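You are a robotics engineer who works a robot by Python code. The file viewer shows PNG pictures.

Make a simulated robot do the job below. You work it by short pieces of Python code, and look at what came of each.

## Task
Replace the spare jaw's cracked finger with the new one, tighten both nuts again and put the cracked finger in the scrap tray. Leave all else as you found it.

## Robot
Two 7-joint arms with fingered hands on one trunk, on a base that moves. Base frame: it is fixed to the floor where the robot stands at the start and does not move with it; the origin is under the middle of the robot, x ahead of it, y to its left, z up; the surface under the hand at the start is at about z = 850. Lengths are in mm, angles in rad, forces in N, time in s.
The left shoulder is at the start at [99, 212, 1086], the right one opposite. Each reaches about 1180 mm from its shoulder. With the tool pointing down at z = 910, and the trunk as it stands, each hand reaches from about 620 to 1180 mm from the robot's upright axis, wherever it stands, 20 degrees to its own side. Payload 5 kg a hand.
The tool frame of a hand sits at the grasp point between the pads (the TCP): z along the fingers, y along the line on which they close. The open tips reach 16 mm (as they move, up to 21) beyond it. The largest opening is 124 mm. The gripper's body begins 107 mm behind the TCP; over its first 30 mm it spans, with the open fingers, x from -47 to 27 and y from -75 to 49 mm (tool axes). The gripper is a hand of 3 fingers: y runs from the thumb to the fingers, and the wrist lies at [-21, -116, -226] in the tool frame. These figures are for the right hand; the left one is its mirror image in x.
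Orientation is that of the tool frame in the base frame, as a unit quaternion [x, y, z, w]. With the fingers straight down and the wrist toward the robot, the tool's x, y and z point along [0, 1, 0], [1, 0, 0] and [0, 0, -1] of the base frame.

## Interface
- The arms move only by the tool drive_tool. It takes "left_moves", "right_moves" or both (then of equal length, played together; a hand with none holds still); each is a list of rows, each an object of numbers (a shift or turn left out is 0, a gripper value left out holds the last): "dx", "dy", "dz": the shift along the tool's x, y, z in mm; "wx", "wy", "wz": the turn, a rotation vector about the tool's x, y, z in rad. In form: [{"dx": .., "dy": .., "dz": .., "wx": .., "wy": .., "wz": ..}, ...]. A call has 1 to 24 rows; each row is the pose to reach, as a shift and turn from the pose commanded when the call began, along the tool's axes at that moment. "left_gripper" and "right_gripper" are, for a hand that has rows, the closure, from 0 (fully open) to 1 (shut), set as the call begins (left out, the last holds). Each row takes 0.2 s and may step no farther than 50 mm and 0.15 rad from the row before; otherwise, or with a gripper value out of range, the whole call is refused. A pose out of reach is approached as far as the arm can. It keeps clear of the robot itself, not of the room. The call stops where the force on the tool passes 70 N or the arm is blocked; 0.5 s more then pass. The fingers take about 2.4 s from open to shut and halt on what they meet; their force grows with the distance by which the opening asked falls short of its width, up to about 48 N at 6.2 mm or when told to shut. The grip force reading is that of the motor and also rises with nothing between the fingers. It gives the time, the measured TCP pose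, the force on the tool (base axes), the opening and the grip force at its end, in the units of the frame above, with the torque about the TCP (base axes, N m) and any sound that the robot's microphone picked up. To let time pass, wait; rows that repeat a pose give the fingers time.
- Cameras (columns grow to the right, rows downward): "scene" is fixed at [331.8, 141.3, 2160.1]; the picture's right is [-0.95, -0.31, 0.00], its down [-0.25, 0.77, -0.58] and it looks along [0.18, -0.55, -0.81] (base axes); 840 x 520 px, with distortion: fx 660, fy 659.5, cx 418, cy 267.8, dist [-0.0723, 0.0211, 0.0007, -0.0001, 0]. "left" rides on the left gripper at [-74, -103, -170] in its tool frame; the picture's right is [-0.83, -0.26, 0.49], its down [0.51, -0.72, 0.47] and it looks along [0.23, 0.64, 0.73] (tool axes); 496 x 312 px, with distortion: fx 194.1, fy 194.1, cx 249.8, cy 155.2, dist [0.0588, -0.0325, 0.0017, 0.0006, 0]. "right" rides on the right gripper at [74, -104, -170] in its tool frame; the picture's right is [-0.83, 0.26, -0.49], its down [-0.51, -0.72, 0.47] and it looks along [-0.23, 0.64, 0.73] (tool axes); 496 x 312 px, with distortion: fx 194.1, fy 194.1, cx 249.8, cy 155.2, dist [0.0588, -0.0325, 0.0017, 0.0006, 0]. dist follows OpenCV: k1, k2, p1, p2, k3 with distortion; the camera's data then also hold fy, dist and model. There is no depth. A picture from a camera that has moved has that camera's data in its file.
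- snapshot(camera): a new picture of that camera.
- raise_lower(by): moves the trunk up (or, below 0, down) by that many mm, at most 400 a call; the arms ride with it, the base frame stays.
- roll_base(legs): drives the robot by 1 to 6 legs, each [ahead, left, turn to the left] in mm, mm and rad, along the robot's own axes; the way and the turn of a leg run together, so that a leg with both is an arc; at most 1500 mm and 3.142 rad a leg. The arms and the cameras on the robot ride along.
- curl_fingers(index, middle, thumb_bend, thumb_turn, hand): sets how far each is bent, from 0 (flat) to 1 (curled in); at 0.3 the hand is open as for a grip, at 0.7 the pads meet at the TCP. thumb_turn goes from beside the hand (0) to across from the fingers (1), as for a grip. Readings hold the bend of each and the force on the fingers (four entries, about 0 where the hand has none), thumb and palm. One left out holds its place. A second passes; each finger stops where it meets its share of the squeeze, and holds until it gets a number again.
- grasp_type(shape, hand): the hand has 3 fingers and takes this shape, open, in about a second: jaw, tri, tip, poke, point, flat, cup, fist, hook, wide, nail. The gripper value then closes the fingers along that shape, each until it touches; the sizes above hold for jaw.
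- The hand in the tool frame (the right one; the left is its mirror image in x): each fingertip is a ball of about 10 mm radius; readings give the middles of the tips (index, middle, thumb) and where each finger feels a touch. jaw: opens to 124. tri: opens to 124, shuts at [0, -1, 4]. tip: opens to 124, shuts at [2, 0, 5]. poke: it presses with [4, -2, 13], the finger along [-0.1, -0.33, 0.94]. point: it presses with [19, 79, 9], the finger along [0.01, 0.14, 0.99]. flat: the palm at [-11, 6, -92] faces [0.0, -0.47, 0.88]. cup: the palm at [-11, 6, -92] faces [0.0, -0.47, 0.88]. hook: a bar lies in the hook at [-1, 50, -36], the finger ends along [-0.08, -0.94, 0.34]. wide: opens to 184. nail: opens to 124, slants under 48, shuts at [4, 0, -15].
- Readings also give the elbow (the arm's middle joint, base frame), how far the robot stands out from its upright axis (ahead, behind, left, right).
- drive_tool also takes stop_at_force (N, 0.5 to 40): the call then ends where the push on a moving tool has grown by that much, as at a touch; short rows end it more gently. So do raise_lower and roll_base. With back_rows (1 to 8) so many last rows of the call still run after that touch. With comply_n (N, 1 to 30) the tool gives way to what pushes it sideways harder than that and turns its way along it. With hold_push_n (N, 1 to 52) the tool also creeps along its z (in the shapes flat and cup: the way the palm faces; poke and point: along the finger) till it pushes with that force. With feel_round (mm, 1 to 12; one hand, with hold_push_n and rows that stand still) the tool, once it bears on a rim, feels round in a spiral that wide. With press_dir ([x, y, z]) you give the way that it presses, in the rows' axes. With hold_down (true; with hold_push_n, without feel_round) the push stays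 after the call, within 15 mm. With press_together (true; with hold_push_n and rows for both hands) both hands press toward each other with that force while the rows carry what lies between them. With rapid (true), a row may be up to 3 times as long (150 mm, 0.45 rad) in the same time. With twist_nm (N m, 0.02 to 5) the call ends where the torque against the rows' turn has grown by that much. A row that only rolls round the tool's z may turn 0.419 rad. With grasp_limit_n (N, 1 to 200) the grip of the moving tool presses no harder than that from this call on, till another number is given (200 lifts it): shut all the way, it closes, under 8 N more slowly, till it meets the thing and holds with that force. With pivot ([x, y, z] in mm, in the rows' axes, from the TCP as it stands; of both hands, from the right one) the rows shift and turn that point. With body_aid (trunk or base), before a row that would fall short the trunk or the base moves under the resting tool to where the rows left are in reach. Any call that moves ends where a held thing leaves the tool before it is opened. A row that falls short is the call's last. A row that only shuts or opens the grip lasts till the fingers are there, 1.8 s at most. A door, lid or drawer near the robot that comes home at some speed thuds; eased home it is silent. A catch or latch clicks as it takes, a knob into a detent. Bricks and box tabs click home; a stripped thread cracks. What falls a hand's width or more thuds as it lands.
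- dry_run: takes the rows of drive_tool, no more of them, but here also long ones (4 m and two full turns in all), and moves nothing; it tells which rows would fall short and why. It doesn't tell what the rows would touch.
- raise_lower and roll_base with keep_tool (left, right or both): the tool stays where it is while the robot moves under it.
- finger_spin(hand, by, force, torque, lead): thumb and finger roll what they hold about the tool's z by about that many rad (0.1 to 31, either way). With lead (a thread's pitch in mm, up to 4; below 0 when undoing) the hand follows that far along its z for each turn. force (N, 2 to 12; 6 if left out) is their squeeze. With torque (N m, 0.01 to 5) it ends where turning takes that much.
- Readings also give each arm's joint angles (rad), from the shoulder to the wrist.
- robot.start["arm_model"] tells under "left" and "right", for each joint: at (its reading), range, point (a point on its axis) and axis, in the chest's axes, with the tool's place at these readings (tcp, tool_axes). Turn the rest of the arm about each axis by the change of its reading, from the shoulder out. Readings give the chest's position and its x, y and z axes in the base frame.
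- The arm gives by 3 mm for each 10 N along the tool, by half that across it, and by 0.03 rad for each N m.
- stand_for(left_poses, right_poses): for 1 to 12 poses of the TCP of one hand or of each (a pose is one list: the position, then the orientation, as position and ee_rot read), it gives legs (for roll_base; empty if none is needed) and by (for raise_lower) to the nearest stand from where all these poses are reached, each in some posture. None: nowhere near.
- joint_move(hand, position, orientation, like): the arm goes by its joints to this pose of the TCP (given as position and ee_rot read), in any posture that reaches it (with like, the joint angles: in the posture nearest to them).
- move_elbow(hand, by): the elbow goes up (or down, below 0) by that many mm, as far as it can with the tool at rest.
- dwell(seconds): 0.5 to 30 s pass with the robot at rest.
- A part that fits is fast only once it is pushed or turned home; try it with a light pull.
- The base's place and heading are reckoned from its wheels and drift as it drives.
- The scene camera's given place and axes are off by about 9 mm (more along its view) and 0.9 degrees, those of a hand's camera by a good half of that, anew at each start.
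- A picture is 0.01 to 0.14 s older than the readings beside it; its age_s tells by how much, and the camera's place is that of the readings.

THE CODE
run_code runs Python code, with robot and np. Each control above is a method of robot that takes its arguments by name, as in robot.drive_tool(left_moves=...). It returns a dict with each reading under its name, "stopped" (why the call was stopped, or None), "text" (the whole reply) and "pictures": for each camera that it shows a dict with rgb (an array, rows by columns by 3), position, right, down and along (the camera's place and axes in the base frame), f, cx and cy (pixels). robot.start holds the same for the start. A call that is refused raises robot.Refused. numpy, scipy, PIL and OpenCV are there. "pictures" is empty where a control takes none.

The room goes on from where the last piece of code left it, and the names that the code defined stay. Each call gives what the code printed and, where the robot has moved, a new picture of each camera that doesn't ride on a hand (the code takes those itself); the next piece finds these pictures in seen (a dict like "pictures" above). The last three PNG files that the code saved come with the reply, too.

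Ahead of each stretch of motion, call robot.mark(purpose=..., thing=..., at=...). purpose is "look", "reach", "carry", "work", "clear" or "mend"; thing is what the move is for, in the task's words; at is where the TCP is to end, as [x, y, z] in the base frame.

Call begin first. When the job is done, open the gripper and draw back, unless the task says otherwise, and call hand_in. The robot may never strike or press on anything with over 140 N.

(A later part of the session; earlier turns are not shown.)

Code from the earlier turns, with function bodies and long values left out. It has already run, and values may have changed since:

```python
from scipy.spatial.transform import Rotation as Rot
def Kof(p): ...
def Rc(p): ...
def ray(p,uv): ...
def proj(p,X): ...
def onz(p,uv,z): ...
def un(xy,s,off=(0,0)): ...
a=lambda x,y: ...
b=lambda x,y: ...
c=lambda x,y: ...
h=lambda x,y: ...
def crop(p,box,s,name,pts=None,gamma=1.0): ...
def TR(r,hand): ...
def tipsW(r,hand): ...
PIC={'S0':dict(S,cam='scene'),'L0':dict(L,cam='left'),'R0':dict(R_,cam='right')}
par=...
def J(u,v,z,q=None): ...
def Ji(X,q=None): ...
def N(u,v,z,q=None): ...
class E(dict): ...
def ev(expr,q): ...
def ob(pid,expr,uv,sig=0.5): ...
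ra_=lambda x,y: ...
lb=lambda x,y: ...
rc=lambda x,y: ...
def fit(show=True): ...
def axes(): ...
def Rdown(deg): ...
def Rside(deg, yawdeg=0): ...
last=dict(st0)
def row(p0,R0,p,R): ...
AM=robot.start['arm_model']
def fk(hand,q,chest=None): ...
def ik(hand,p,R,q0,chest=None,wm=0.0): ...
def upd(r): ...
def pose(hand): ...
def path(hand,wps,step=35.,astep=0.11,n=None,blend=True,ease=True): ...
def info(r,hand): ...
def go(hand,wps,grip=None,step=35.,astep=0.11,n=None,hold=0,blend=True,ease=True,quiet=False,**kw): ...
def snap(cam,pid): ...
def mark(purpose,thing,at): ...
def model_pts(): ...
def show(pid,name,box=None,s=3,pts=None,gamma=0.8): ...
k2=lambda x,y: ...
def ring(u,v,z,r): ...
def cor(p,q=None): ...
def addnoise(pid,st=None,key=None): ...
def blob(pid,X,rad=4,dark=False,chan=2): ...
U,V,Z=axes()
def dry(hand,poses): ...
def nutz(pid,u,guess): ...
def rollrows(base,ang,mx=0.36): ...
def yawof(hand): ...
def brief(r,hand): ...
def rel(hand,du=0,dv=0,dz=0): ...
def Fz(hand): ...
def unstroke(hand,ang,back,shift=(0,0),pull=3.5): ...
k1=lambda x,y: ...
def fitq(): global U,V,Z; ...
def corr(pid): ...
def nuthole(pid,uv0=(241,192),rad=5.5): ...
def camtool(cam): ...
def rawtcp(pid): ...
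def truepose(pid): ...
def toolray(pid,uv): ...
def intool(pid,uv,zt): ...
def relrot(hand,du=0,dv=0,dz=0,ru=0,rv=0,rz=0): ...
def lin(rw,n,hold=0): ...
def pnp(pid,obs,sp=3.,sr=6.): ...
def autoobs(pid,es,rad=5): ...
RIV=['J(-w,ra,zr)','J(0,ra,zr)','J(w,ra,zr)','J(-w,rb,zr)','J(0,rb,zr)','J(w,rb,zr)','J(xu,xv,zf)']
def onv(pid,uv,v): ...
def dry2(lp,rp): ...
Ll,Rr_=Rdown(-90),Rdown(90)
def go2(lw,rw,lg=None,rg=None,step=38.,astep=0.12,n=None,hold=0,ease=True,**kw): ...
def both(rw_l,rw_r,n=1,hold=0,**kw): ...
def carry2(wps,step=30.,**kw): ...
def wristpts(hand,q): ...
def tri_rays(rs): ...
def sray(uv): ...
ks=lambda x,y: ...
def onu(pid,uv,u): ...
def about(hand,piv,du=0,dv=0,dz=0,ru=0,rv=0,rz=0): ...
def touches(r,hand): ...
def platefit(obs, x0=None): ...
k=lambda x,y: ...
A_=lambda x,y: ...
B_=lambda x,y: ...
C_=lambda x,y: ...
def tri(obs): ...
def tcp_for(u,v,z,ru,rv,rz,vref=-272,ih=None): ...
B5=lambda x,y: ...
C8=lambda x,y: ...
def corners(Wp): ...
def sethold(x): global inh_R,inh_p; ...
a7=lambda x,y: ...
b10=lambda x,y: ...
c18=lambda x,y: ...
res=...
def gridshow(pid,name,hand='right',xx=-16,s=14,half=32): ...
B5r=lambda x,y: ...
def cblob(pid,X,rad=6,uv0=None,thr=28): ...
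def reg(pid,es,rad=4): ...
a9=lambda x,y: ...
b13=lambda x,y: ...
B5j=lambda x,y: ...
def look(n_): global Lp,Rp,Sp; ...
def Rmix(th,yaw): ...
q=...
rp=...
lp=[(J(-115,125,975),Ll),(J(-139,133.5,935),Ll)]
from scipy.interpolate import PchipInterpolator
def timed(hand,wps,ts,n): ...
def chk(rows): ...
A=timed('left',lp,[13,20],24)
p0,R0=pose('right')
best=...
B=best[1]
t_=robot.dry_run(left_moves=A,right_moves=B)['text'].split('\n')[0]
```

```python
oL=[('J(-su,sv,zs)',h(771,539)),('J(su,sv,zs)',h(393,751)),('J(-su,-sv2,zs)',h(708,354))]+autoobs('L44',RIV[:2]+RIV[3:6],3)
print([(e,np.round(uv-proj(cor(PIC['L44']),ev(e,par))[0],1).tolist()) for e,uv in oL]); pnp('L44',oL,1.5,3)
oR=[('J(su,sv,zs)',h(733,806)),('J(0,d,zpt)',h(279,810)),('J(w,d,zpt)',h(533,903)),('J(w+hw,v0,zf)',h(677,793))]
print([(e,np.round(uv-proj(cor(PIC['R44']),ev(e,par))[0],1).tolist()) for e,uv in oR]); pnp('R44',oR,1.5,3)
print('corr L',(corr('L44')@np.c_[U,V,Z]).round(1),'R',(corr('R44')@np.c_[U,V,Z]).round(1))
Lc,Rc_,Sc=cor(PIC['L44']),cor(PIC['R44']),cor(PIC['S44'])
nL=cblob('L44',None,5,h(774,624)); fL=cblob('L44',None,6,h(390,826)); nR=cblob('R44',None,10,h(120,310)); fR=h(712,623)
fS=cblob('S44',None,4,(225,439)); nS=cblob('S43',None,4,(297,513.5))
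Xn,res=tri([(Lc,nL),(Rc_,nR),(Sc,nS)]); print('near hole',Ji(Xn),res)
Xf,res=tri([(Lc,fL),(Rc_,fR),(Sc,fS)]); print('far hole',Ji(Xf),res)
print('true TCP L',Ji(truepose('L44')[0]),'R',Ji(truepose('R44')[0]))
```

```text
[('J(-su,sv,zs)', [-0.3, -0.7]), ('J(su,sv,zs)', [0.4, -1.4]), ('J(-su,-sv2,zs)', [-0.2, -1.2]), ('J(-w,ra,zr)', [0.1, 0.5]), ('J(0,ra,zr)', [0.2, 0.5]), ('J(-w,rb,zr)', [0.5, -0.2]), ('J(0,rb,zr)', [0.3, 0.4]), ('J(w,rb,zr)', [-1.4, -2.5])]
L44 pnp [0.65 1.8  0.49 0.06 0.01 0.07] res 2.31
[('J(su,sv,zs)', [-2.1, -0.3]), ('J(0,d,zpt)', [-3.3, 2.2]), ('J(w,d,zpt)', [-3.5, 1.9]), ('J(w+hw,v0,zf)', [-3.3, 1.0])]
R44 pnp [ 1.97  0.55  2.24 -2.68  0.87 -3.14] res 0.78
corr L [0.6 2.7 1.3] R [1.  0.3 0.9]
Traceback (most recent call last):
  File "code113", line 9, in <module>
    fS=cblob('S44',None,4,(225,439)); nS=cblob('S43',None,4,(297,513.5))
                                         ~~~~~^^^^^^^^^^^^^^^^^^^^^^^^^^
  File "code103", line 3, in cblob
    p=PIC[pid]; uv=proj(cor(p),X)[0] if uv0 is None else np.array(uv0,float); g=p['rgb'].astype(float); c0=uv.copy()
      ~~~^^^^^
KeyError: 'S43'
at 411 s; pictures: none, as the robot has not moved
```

```python
nS=cblob('S42',None,4,(297,513.5))
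Xn,res=tri([(Lc,nL),(Rc_,nR),(Sc,nS)]); print('near hole',Ji(Xn),res)
Xf,res=tri([(Lc,fL),(Rc_,fR),(Sc,fS)]); print('far hole',Ji(Xf),res)
print('true TCP L',Ji(truepose('L44')[0]),'R',Ji(truepose('R44')[0]))
print('L cam: near',Ji(onz(Lc,nL,884.7)),'far',Ji(onz(Lc,fL,884.7)));print('R cam: near',Ji(onz(Rc_,nR,884.7)),'far',Ji(onz(Rc_,fR,884.7)));print('S cam: near',Ji(onz(Sc,nS,884.7)),'far',Ji(onz(Sc,fS,884.7)))
for pid in ('L21','L20','L19'):
    pc=cor(PIC[pid]); t_,R_=truepose(pid) if 'nz' in PIC[pid] else rawtcp(pid)
    print(pid,Ji(t_))
```

```text
near hole [-131.54  134.58  883.95] [array([-0.3, -0.1]), array([-0.5,  0.2]), array([-0.2,  0.3])]
far hole [ 93.58 134.04 881.94] [array([ 0.3, -0.4]), array([-0. , -0.1]), array([-0.3, -0. ])]
true TCP L [-140.11  135.48  934.7 ] R [ 89.59 135.27 933.01]
L cam: near [-132.16  135.24  884.7 ] far [ 90.19 135.76 884.7 ]
R cam: near [-130.97  134.69  884.7 ] far [ 92.69 132.64 884.7 ]
S cam: near [-131.64  134.02  884.7 ] far [ 91.72 133.87 884.7 ]
L21 [-137.67  130.76  880.51]
L20 [-138.25  133.92  919.35]
L19 [-118.59    0.58  963.55]
at 411 s; pictures: none, as the robot has not moved
```

```python
fr=np.array([0.1,0.28,0.5,0.7,0.86,0.96,1.0])
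A=[rel('left',2.3*min(1,2*f),-1.7*min(1,2*f),-53.4*f) for f in fr]; B=[rel('right',1.1*min(1,2*f),-1.1*min(1,2*f),-51.7*f) for f in fr]
r=upd(robot.drive_tool(left_moves=A,right_moves=B,left_gripper=0.69,right_gripper=0.665,grasp_limit_n=20)); info(r,'left'); info(r,'right')
print([Ji(t).round(1).tolist() for t in tipsW(last,'left')],[Ji(t).round(1).tolist() for t in tipsW(last,'right')])
snap('left','L45'); snap('right','R45')
show('L45','a.png',s=3); show('R45','b.png',s=3)
```

```text
left t 412.9 stop: None J [-137.65  131.01  881.5 ] z_J [0.004, -0.007, -1.0] y_J [-0.0, -1.0, 0.007]
   F [-1.02  2.5   2.2 ] T [-0.24 -0.06 -0.03] w 36.7 g 0.1 bend [0.57, 0.58, 0.58, 1.0] ff [0.0, 3.5, 0.0, 0.0, 0.1, 0.0]
   tips [[-8.7, 30.1, 5.2], [14.9, 28.1, 4.9], [0.0, -30.2, 4.3]] q [2.211, 0.435, -1.477, 1.648, 2.044, -1.204, -0.85] chest [87.0, 1.8, 1078.0]
   >> left_touch: [-, [14.9, 65.6, -27.1], -]
   >> left joints allow a turn about the tool's z of: [2.269, -4.189]
   >> right joints allow a turn about the tool's z of: [0.349, -0.698]
right t 412.9 stop: None J [ 87.63 134.56 882.  ] z_J [0.0, 0.0, -1.0] y_J [0.0, 1.0, 0.0]
   F [-0.33 -0.48  0.5 ] T [-0.03  0.01  0.01] w 40.7 g 0.2 bend [0.57, 0.56, 0.57, 1.0] ff [0.1, 0.0, 0.0, 0.0, 0.0, 0.0]
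   tips [[8.0, 30.8, 5.6], [-15.2, 31.0, 4.3], [-0.7, -30.5, 2.9]] q [-0.756, 2.347, 1.388, 1.37, -1.038, 1.009, 2.431] chest [87.0, 1.8, 1078.0]
   >> left_touch: [-, [14.9, 65.6, -27.1], -]
   >> left joints allow a turn about the tool's z of: [2.269, -4.189]
   >> right joints allow a turn about the tool's z of: [0.349, -0.698]
[[-146.3, 100.9, 876.5], [-122.7, 102.9, 876.9], [-137.6, 161.2, 877.0]] [[79.6, 165.4, 876.4], [102.8, 165.6, 877.7], [88.3, 104.1, 879.1]]
at 413 s; pictures: scene, a.png, b.png
```

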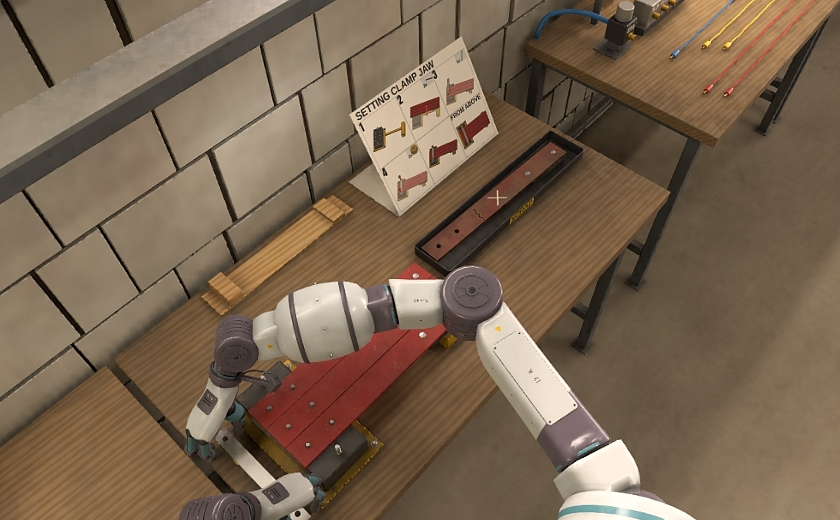

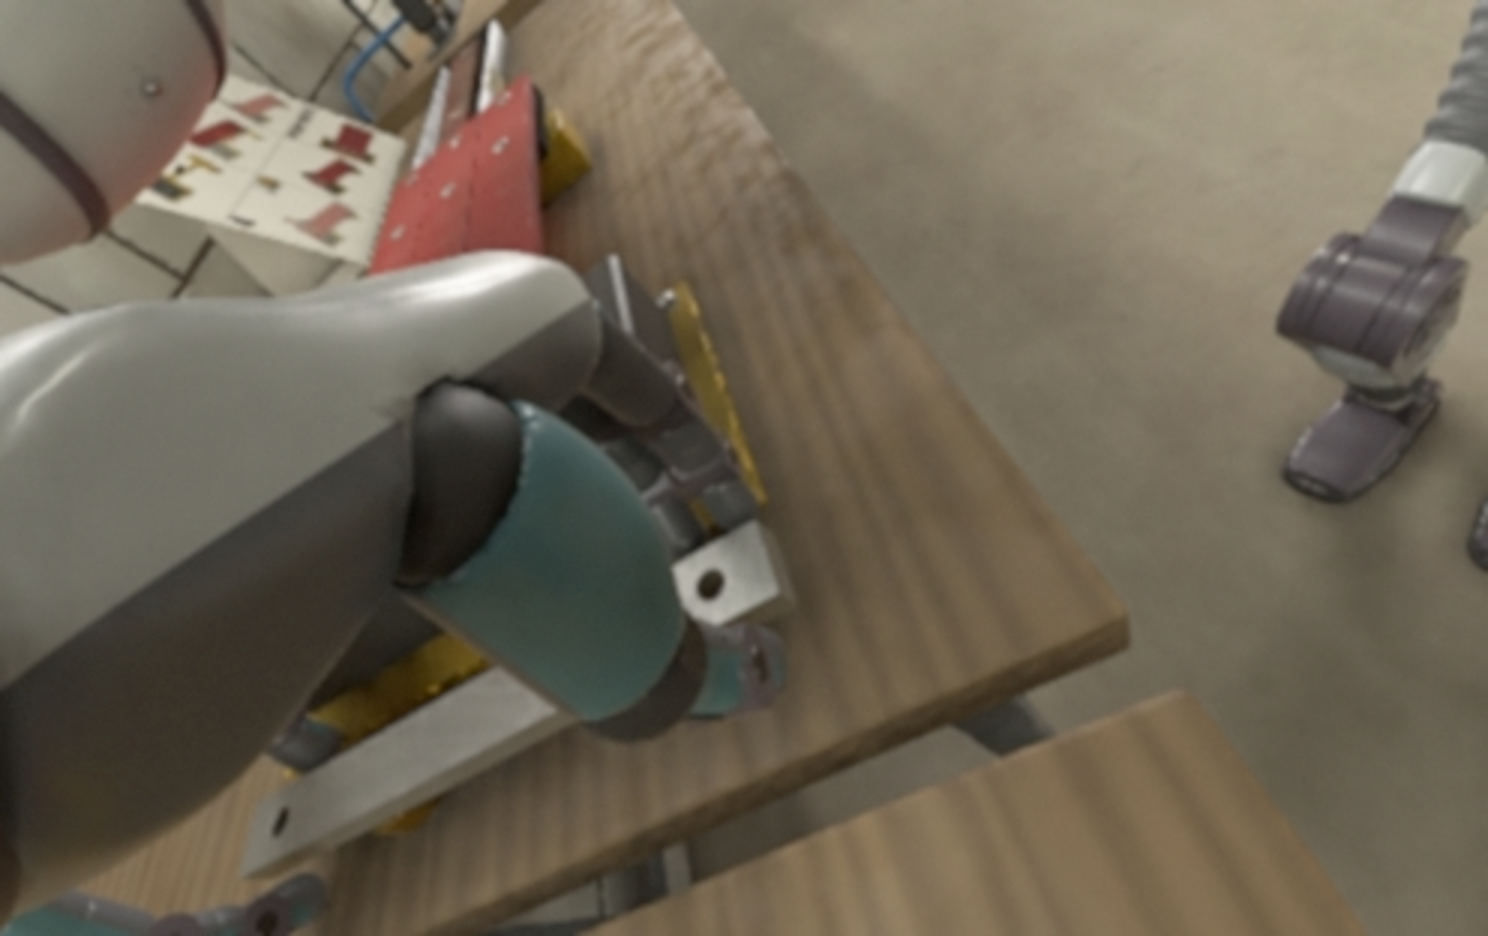

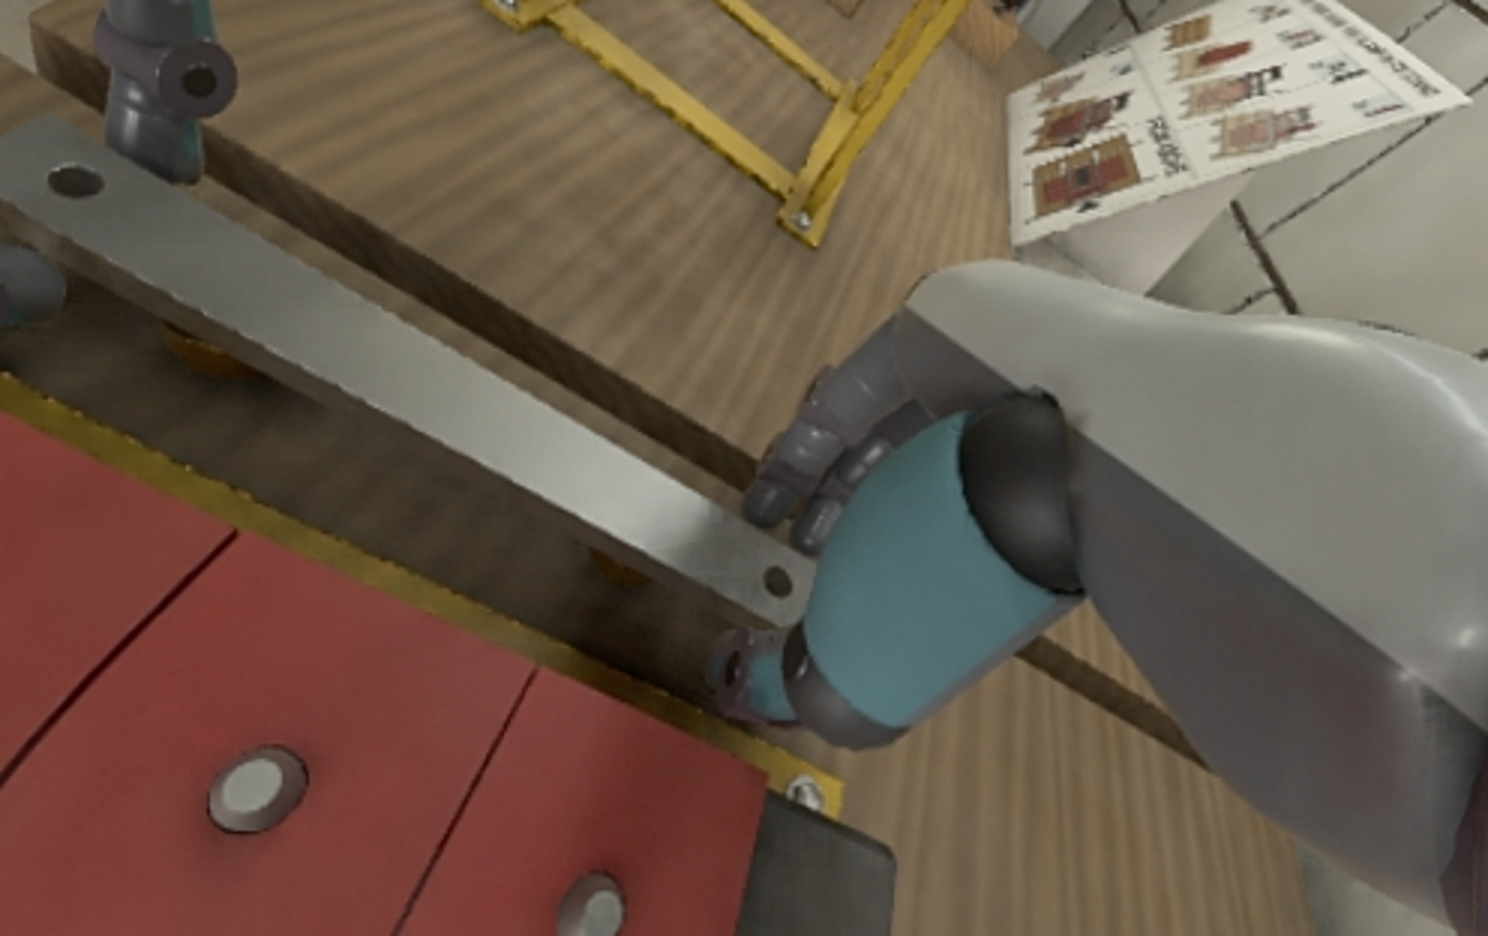

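```python
r=both(rel('left',0,0.5,-0.7),rel('right',0.5,0,-0.9),n=1,hold=3,left_gripper=1.0,right_gripper=1.0,grasp_limit_n=20)
info(r,'left'); info(r,'right')
```

```text
t 414.2 None J [-138.65  131.77  881.9 ] yaw -90 F [0.41 0.3  0.9 ] Tz 0.01 w 23.8 ff 13.6 20.0 left_touch: [[-7.7, 13.0, 4.9], [15.3, 12.5, 3.7], [0.7, -17.0, 2.7]]
t 414.2 None J [ 88.88 134.46 881.4 ] yaw 90 F [-1.55 -0.7  -0.3 ] Tz 0.02 w 25.3 ff 12.1 18.2 right_touch: [[7.8, 13.0, 4.7], [-15.6, 13.4, 5.6], [0.6, -17.0, 2.9]]
left t 414.2 stop: None J [-138.65  131.77  881.9 ] z_J [0.001, -0.004, -1.0] y_J [-0.0, -1.0, 0.004]
   F [0.41 0.3  0.9 ] T [-0.04 -0.01  0.01] w 23.8 g 19.6 bend [0.64, 0.63, 0.61, 1.0] ff [13.6, 6.0, 0.1, 0.0, 20.0, 0.0]
   tips [[-8.8, 19.0, 5.7], [14.9, 20.4, 3.3], [-0.4, -25.0, 3.9]] q [2.211, 0.433, -1.478, 1.648, 2.04, -1.206, -0.848] chest [87.0, 1.3, 1078.0]
   >> left_mean force: [0.25, 0.51, 0.33]
   >> left_touch: [[-7.7, 13.0, 4.9], [15.3, 12.5, 3.7], [0.7, -17.0, 2.7]]
   >> right_mean force: [0.03, -0.06, -0.2]
   >> right_touch: [[7.8, 13.0, 4.7], [-15.6, 13.4, 5.6], [0.6, -17.0, 2.9]]
   >> left joints allow a turn about the tool's z of: [2.269, -4.189]
   >> right joints allow a turn about the tool's z of: [0.349, -0.698]
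right t 414.2 stop: None J [ 88.88 134.46 881.4 ] z_J [-0.002, -0.0, -1.0] y_J [0.0, 1.0, -0.0]
   F [-1.55 -0.7  -0.3 ] T [ 0.01 -0.02  0.02] w 25.3 g 20.4 bend [0.64, 0.63, 0.6, 1.0] ff [12.1, 5.9, 0.0, 0.0, 18.2, 0.1]
   tips [[8.2, 20.2, 4.9], [-16.0, 20.3, 4.9], [-0.7, -24.8, 3.1]] q [-0.756, 2.349, 1.386, 1.367, -1.038, 1.009, 2.429] chest [87.0, 1.3, 1078.0]
   >> left_mean force: [0.25, 0.51, 0.33]
   >> left_touch: [[-7.7, 13.0, 4.9], [15.3, 12.5, 3.7], [0.7, -17.0, 2.7]]
   >> right_mean force: [0.03, -0.06, -0.2]
   >> right_touch: [[7.8, 13.0, 4.7], [-15.6, 13.4, 5.6], [0.6, -17.0, 2.9]]
   >> left joints allow a turn about the tool's z of: [2.269, -4.189]
   >> right joints allow a turn about the tool's z of: [0.349, -0.698]
at 414 s; pictures: scene
```

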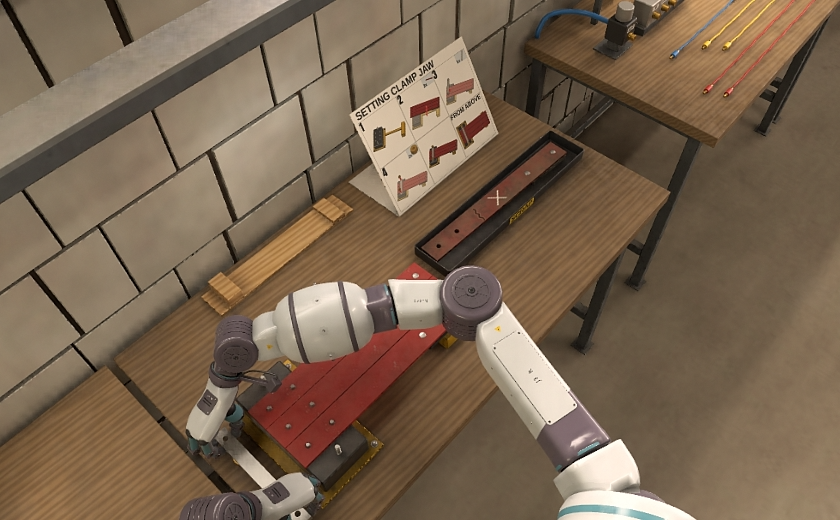

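```python
mark('carry','clamp bar',J(109,0.6,927))
D=[(0,0,14),(1,-3,45),(5,-35,80),(14,-95,93),(19,-130,90),(19.5,-134.3,79)]
ts=[2.2,4.2,6.8,9.6,12.3,14.5]
(pl,Rl),(pr,Rr0)=pose('left'),pose('right')
A=timed('left',[(pl+d[0]*U+d[1]*V+d[2]*Z,Rl) for d in D],ts,15); B=timed('right',[(pr+d[0]*U+d[1]*V+d[2]*Z,Rr0) for d in D],ts,15); chk(A)
print(robot.dry_run(left_moves=A,right_moves=B)['text'].split('\n')[0])
r=upd(robot.drive_tool(left_moves=A,right_moves=B)); brief(r,'left'); brief(r,'right')
snap('left','L46'); snap('right','R46'); snap('scene','S46')
show('L46','a.png',s=3); show('R46','b.png',s=3); show('S46','c.png',box=(200,340,400,520),s=6)
```

```text
max step 24.2 max turn 0.0
every row is in reach
t 418.3 None J [-119.4    -3.87  960.3 ] yaw -90 F [ 1.56 -0.06 -3.  ] Tz 0.0 w 23.2 ff 13.2 19.4 left_touch: [[-8.1, 12.3, 5.0], [16.3, 13.3, 3.9], [0.6, -16.5, 2.9]]
t 418.3 None J [108.47  -1.47 960.6 ] yaw 90 F [-0.79  0.3  -4.9 ] Tz -0.01 w 24.8 ff 11.4 17.7 right_touch: [[8.3, 12.7, 5.2], [-15.9, 12.8, 4.5], [0.2, -16.8, 3.0]]
at 418 s; pictures: scene, a.png, b.png, c.png
```

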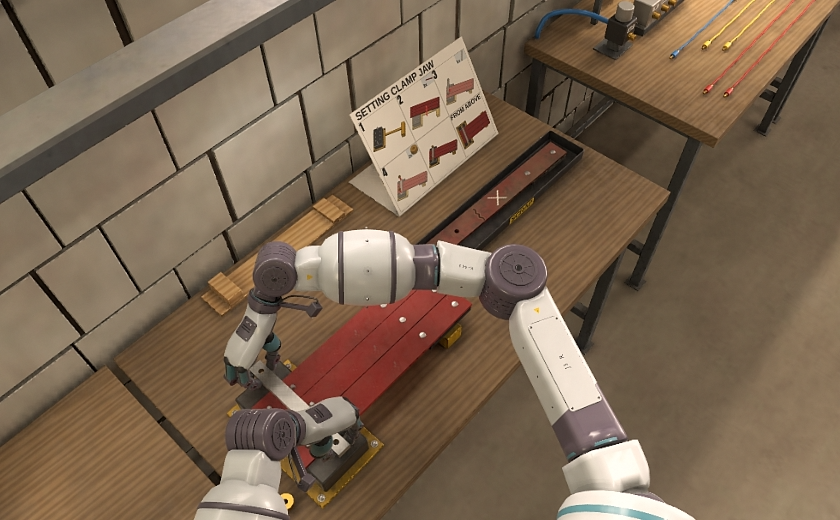

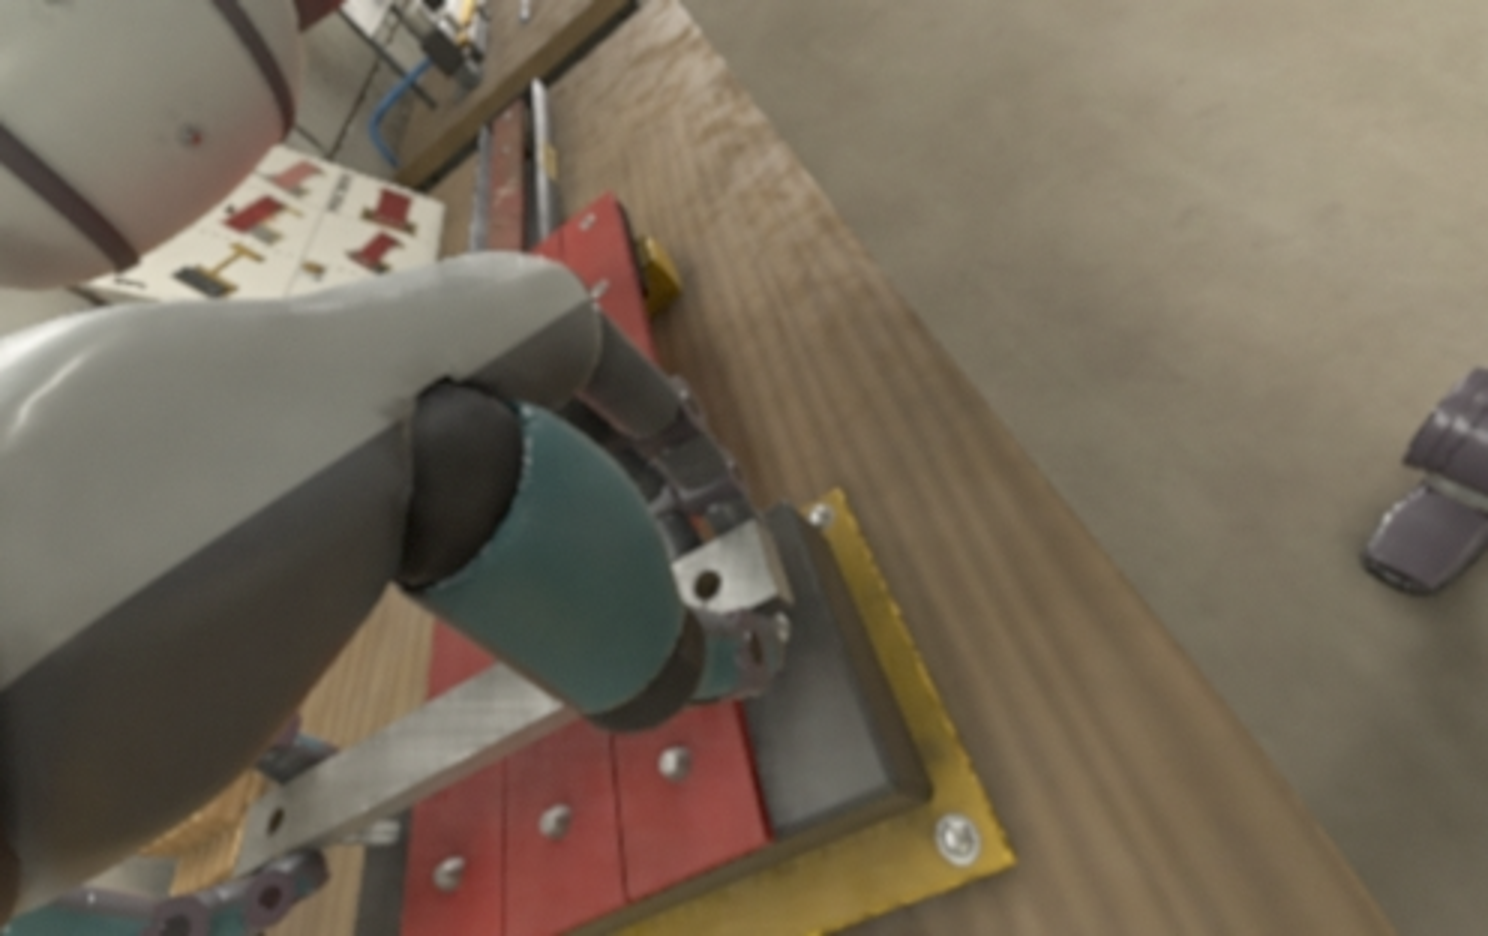

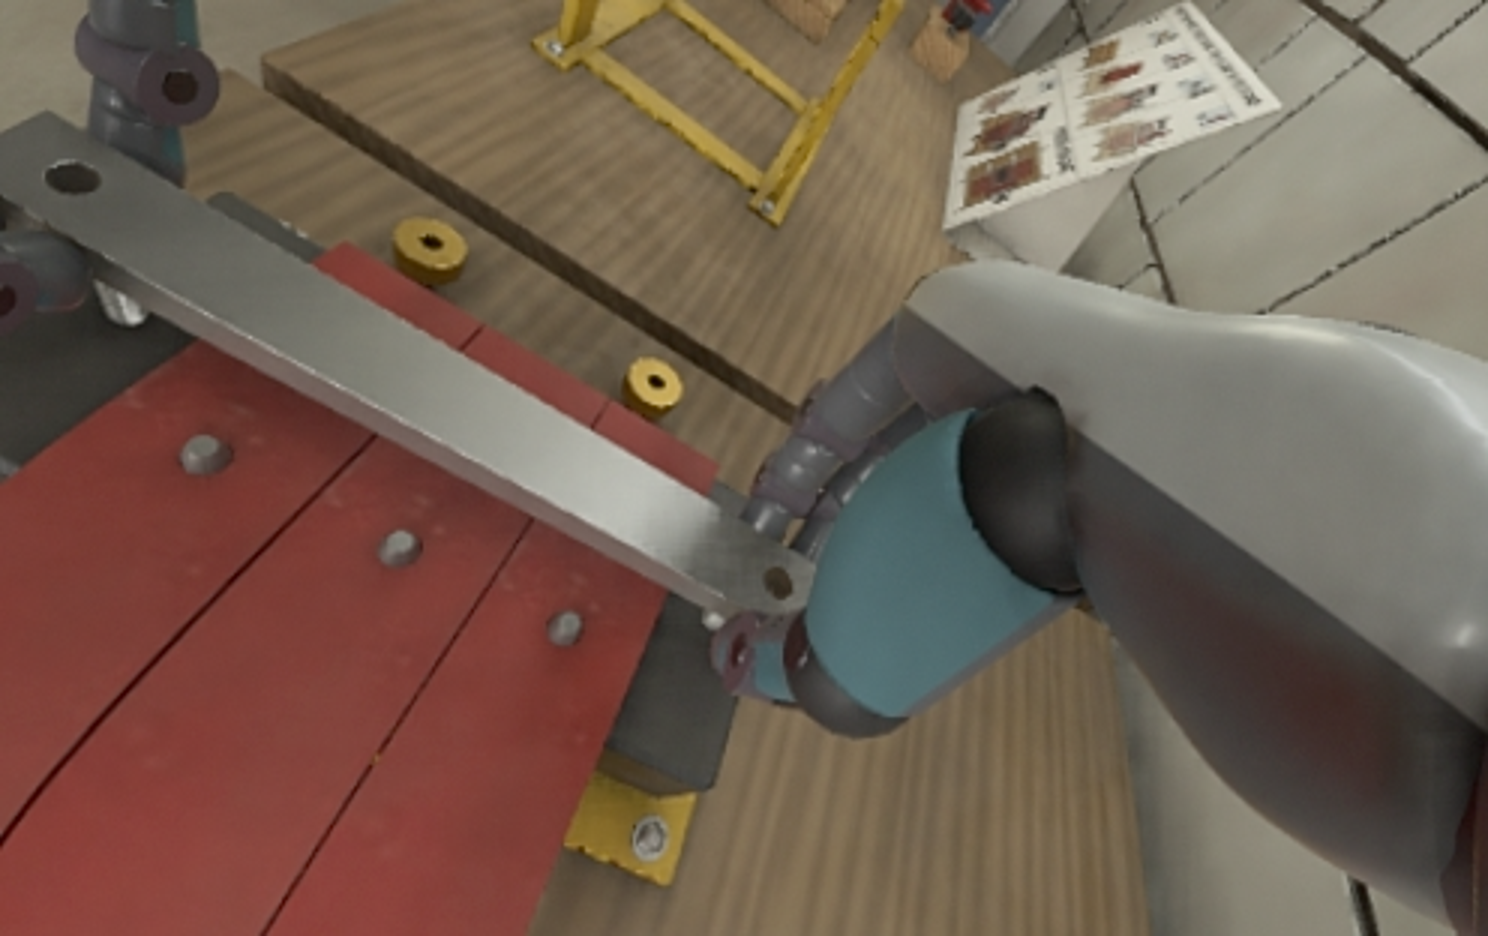

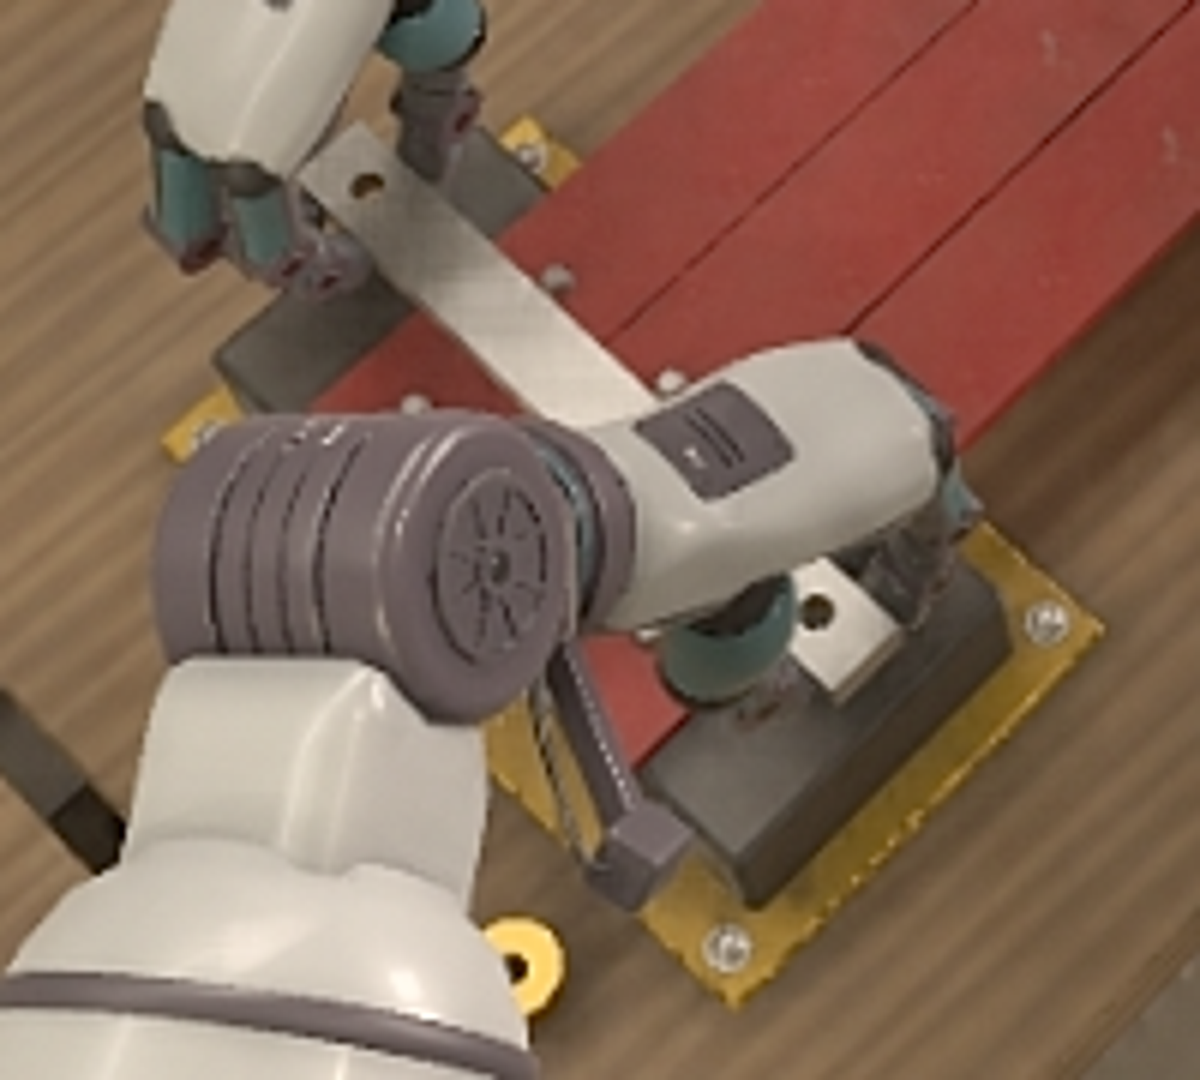

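```python
oL=[('J(-su,sv,zs)',cblob('L46',None,10,h(957,839),thr=45)),('J(-su,-sv2,zs)',h(820,517)),('J(-w,d,zpt)',h(670,762)),('J(0,d,zpt)',h(551,820)),('J(w,d,zpt)',h(445,872)),('J(-w-hw,v0,zf)',h(768,838))]+autoobs('L46',['J(-w,rb,zr)'],3)
pnp('L46',oL,1.5,3); print([(e,np.round(uv-proj(cor(PIC['L46']),ev(e,par))[0],1).tolist()) for e,uv in oL])
oR=[('J(su,-sv2,zs)',h(650,838)),('J(-w,-d,zpt)',h(205,447)),('J(0,-d,zpt)',h(402,543)),('J(w,-d,zpt)',h(569,624)),('J(w+hw,v0,zf)',h(718,467)),('J(-w-hw,v0,zf)',h(345,240))]
pnp('R46',oR,1.5,3); print([(e,np.round(uv-proj(cor(PIC['R46']),ev(e,par))[0],1).tolist()) for e,uv in oR])
Lc,Rc_,Sc=cor(PIC['L46']),cor(PIC['R46']),cor(PIC['S46']); c6=lambda x,y:un((x,y),6,(200,340))
nL=cblob('L46',None,6,h(707,584),thr=50); fL=cblob('L46',None,6,h(275,821),thr=40); nR=cblob('R46',None,11,h(73,177)); fR=cblob('R46',None,7,h(778,583))
fS=cblob('S46',None,3.5,c6(368,186),thr=40); nS=cblob('S46',None,3.5,c6(817,611),thr=70)
print(nL,h(707,584),fL,h(275,821),nR,h(73,177),fR,h(778,583),fS,c6(368,186),nS,c6(817,611))
Xn,res=tri([(Lc,nL),(Rc_,nR),(Sc,nS)]); print('near hole',Ji(Xn),res)
Xf,res=tri([(Lc,fL),(Rc_,fR),(Sc,fS)]); print('far hole',Ji(Xf),res)
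for z in (962,963.5):
  print(z,'L cam: near',Ji(onz(Lc,nL,z)),'far',Ji(onz(Lc,fL,z)));print('R cam: near',Ji(onz(Rc_,nR,z)),'far',Ji(onz(Rc_,fR,z)));print('S cam: near',Ji(onz(Sc,nS,z)),'far',Ji(onz(Sc,fS,z)))
print('nuts',Ji(onz(Rc_,h(431,242),871.7)),Ji(onz(Rc_,h(655,382),871.7)))
show('R46','a.png',box=(0,30,260,230),s=5,pts=np.array([ev(e,par) for e,_ in oR]+[J(-112,0,910),J(112,0,910),J(-112,0,918),J(112,0,918)]))
show('L46','b.png',box=(70,150,350,312),s=5,pts=np.array([ev(e,par) for e,_ in oL]+[J(-112,0,910),J(112,0,910),J(112,0,930)]))
```

```text
L46 pnp [ 0.24 -0.71  2.36  2.13 -2.89  2.84] res 0.56
[('J(-su,sv,zs)', [-0.3, 0.6]), ('J(-su,-sv2,zs)', [-0.3, -0.3]), ('J(-w,d,zpt)', [-0.1, -0.1]), ('J(0,d,zpt)', [0.1, -0.2]), ('J(w,d,zpt)', [0.5, -0.2]), ('J(-w-hw,v0,zf)', [0.3, 0.3]), ('J(-w,rb,zr)', [-0.3, -0.1])]
R46 pnp [-1.09  0.83  0.67 -0.33 -0.8   3.55] res 0.54
[('J(su,-sv2,zs)', [0.1, 0.2]), ('J(-w,-d,zpt)', [0.2, -0.0]), ('J(0,-d,zpt)', [0.1, 0.2]), ('J(w,-d,zpt)', [-0.3, 0.1]), ('J(w+hw,v0,zf)', [-0.5, -0.0]), ('J(-w-hw,v0,zf)', [0.4, -0.4])]
[235.17 194.65] (235.33333333333334, 194.33333333333334) [ 91.49 273.14] (91.33333333333333, 273.3333333333333) [23.47 58.9 ] (24.0, 58.666666666666664) [259.2  193.98] (259.0, 194.0) [260.67 370.18] (260.9166666666667, 370.5833333333333) [335.52 441.53] (335.75, 441.4166666666667)
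near hole [-112.23   -1.05  965.64] [array([0.4, 0.3]), array([ 0.4, -0.3]), array([ 0.2, -0.3])]
far hole [111.87  -3.37 965.88] [array([ 0.1, -0.1]), array([0.4, 0. ]), array([0.1, 0.1])]
962 L cam: near [-110.08   -3.86  962.  ] far [119.45  -5.81 962.  ]
R cam: near [-115.51    0.87  962.  ] far [113.21  -1.18 962.  ]
S cam: near [-111.04   -1.1   962.  ] far [114.39  -4.15 962.  ]
963.5 L cam: near [-110.83   -2.91  963.5 ] far [116.59  -4.84 963.5 ]
R cam: near [-114.14   -0.08  963.5 ] far [112.52  -2.12 963.5 ]
S cam: near [-111.6    -0.81  963.5 ] far [113.56  -3.86 963.5 ]
nuts [-91.02 133.05 871.7 ] [ 43.73 133.02 871.7 ]
at 418 s; pictures: a.png, b.png
```

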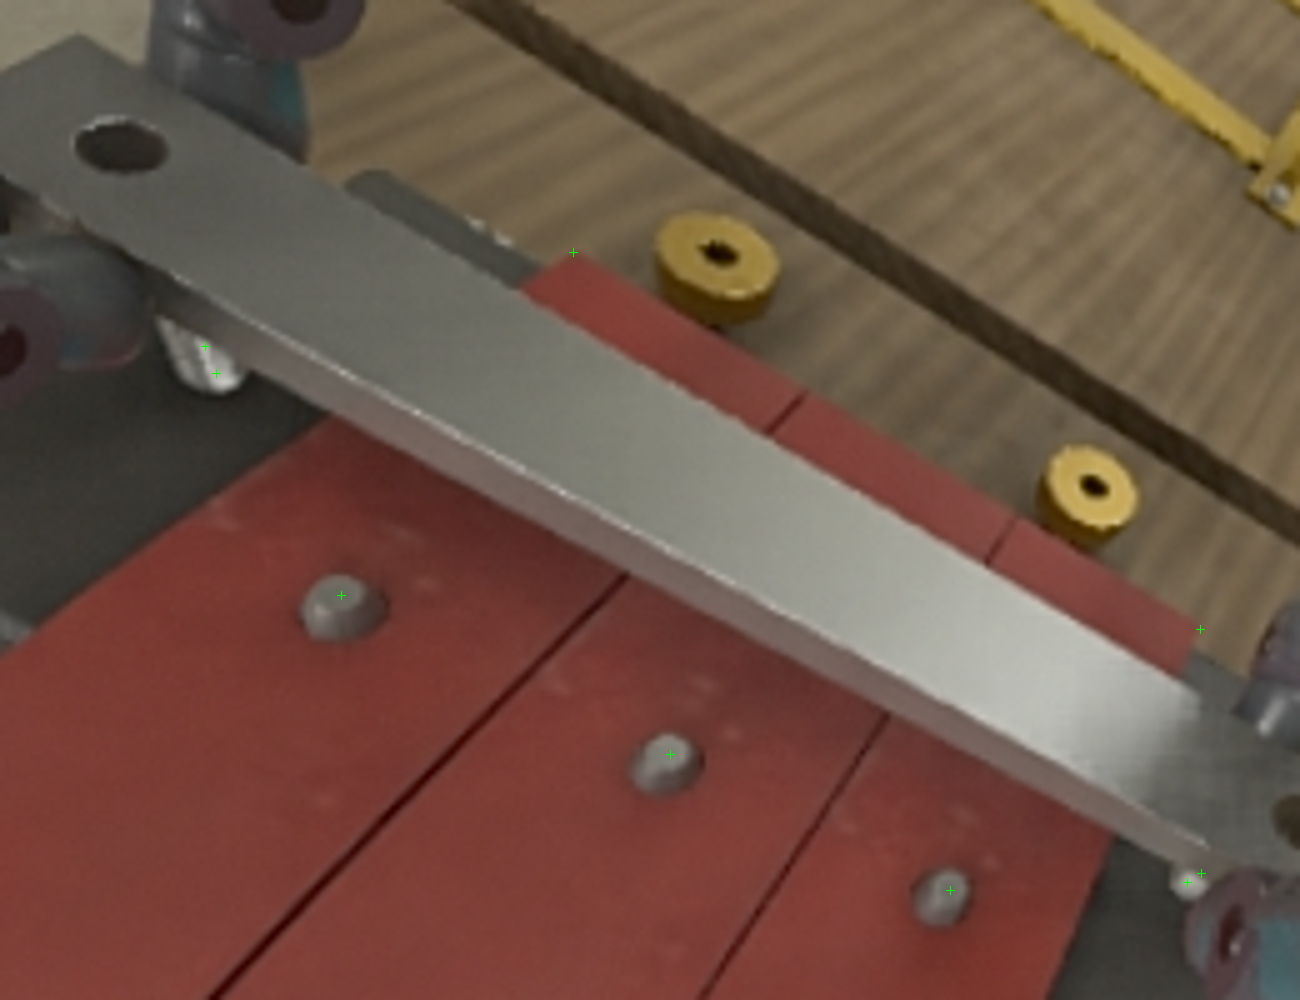

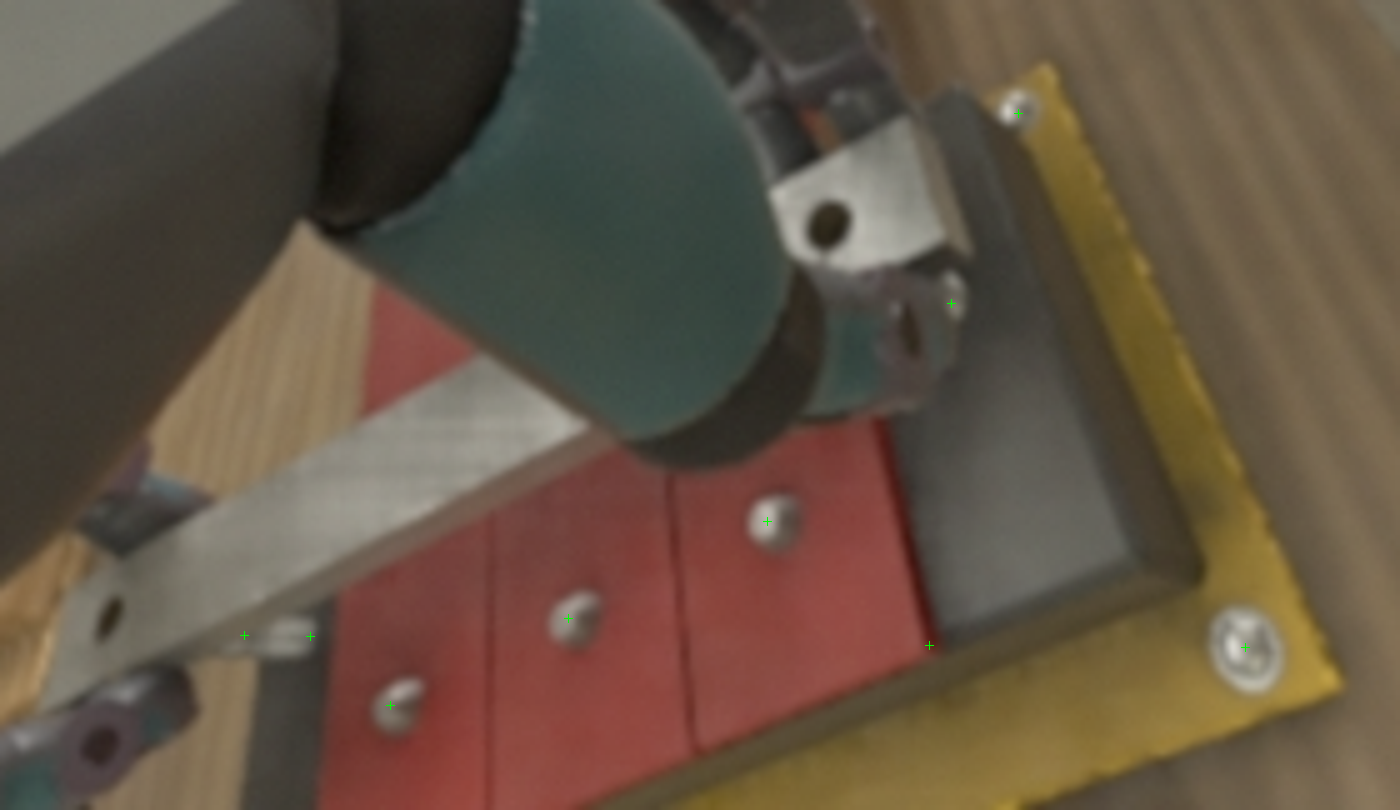

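```python
zs_=[-1.5,-4,-7,-10,-13,-17,-22,-27,-32,-35,-37.5]
A=[relrot('left',0.2*f,1.1*f,z_,rz=0.45*f) for f,z_ in zip([0.6]+[1]*10,zs_)]; B=[relrot('right',0.1*f,3.1*f,z_,rz=0.45*f) for f,z_ in zip([0.6]+[1]*10,zs_)]
r=upd(robot.drive_tool(left_moves=A,right_moves=B,stop_at_force=5)); brief(r,'left'); brief(r,'right')
snap('left','L47'); snap('right','R47'); snap('scene','S47')
show('L47','a.png',s=3); show('R47','b.png',s=3); show('S47','c.png',box=(200,340,400,520),s=6)
```

```text
t 421.0 stopped in row 11 (left hand): the force on the tool changed by as much as was asked; the commanded pose now lies on the row's line, as far along as the tool got J [-119.04   -2.72  926.7 ] yaw -89 F [ 1.41 -0.46 -4.  ] Tz 0.03 w 23.2 ff 13.0 19.6 left_touch: [[-8.3, 12.5, 5.0], [16.4, 11.9, 4.0], [1.0, -16.7, 3.3]]
t 421.0 stopped in row 11 (left hand): the force on the tool changed by as much as was asked; the commanded pose now lies on the row's line, as far along as the tool got J [110.22   1.95 928.3 ] yaw 90 F [-1.07  0.18 -3.1 ] Tz -0.05 w 24.8 ff 12.0 18.7 right_touch: [[8.0, 13.2, 5.6], [-16.1, 13.0, 4.5], [-0.5, -16.8, 3.5]]
at 421 s; pictures: scene, a.png, b.png, c.png
```

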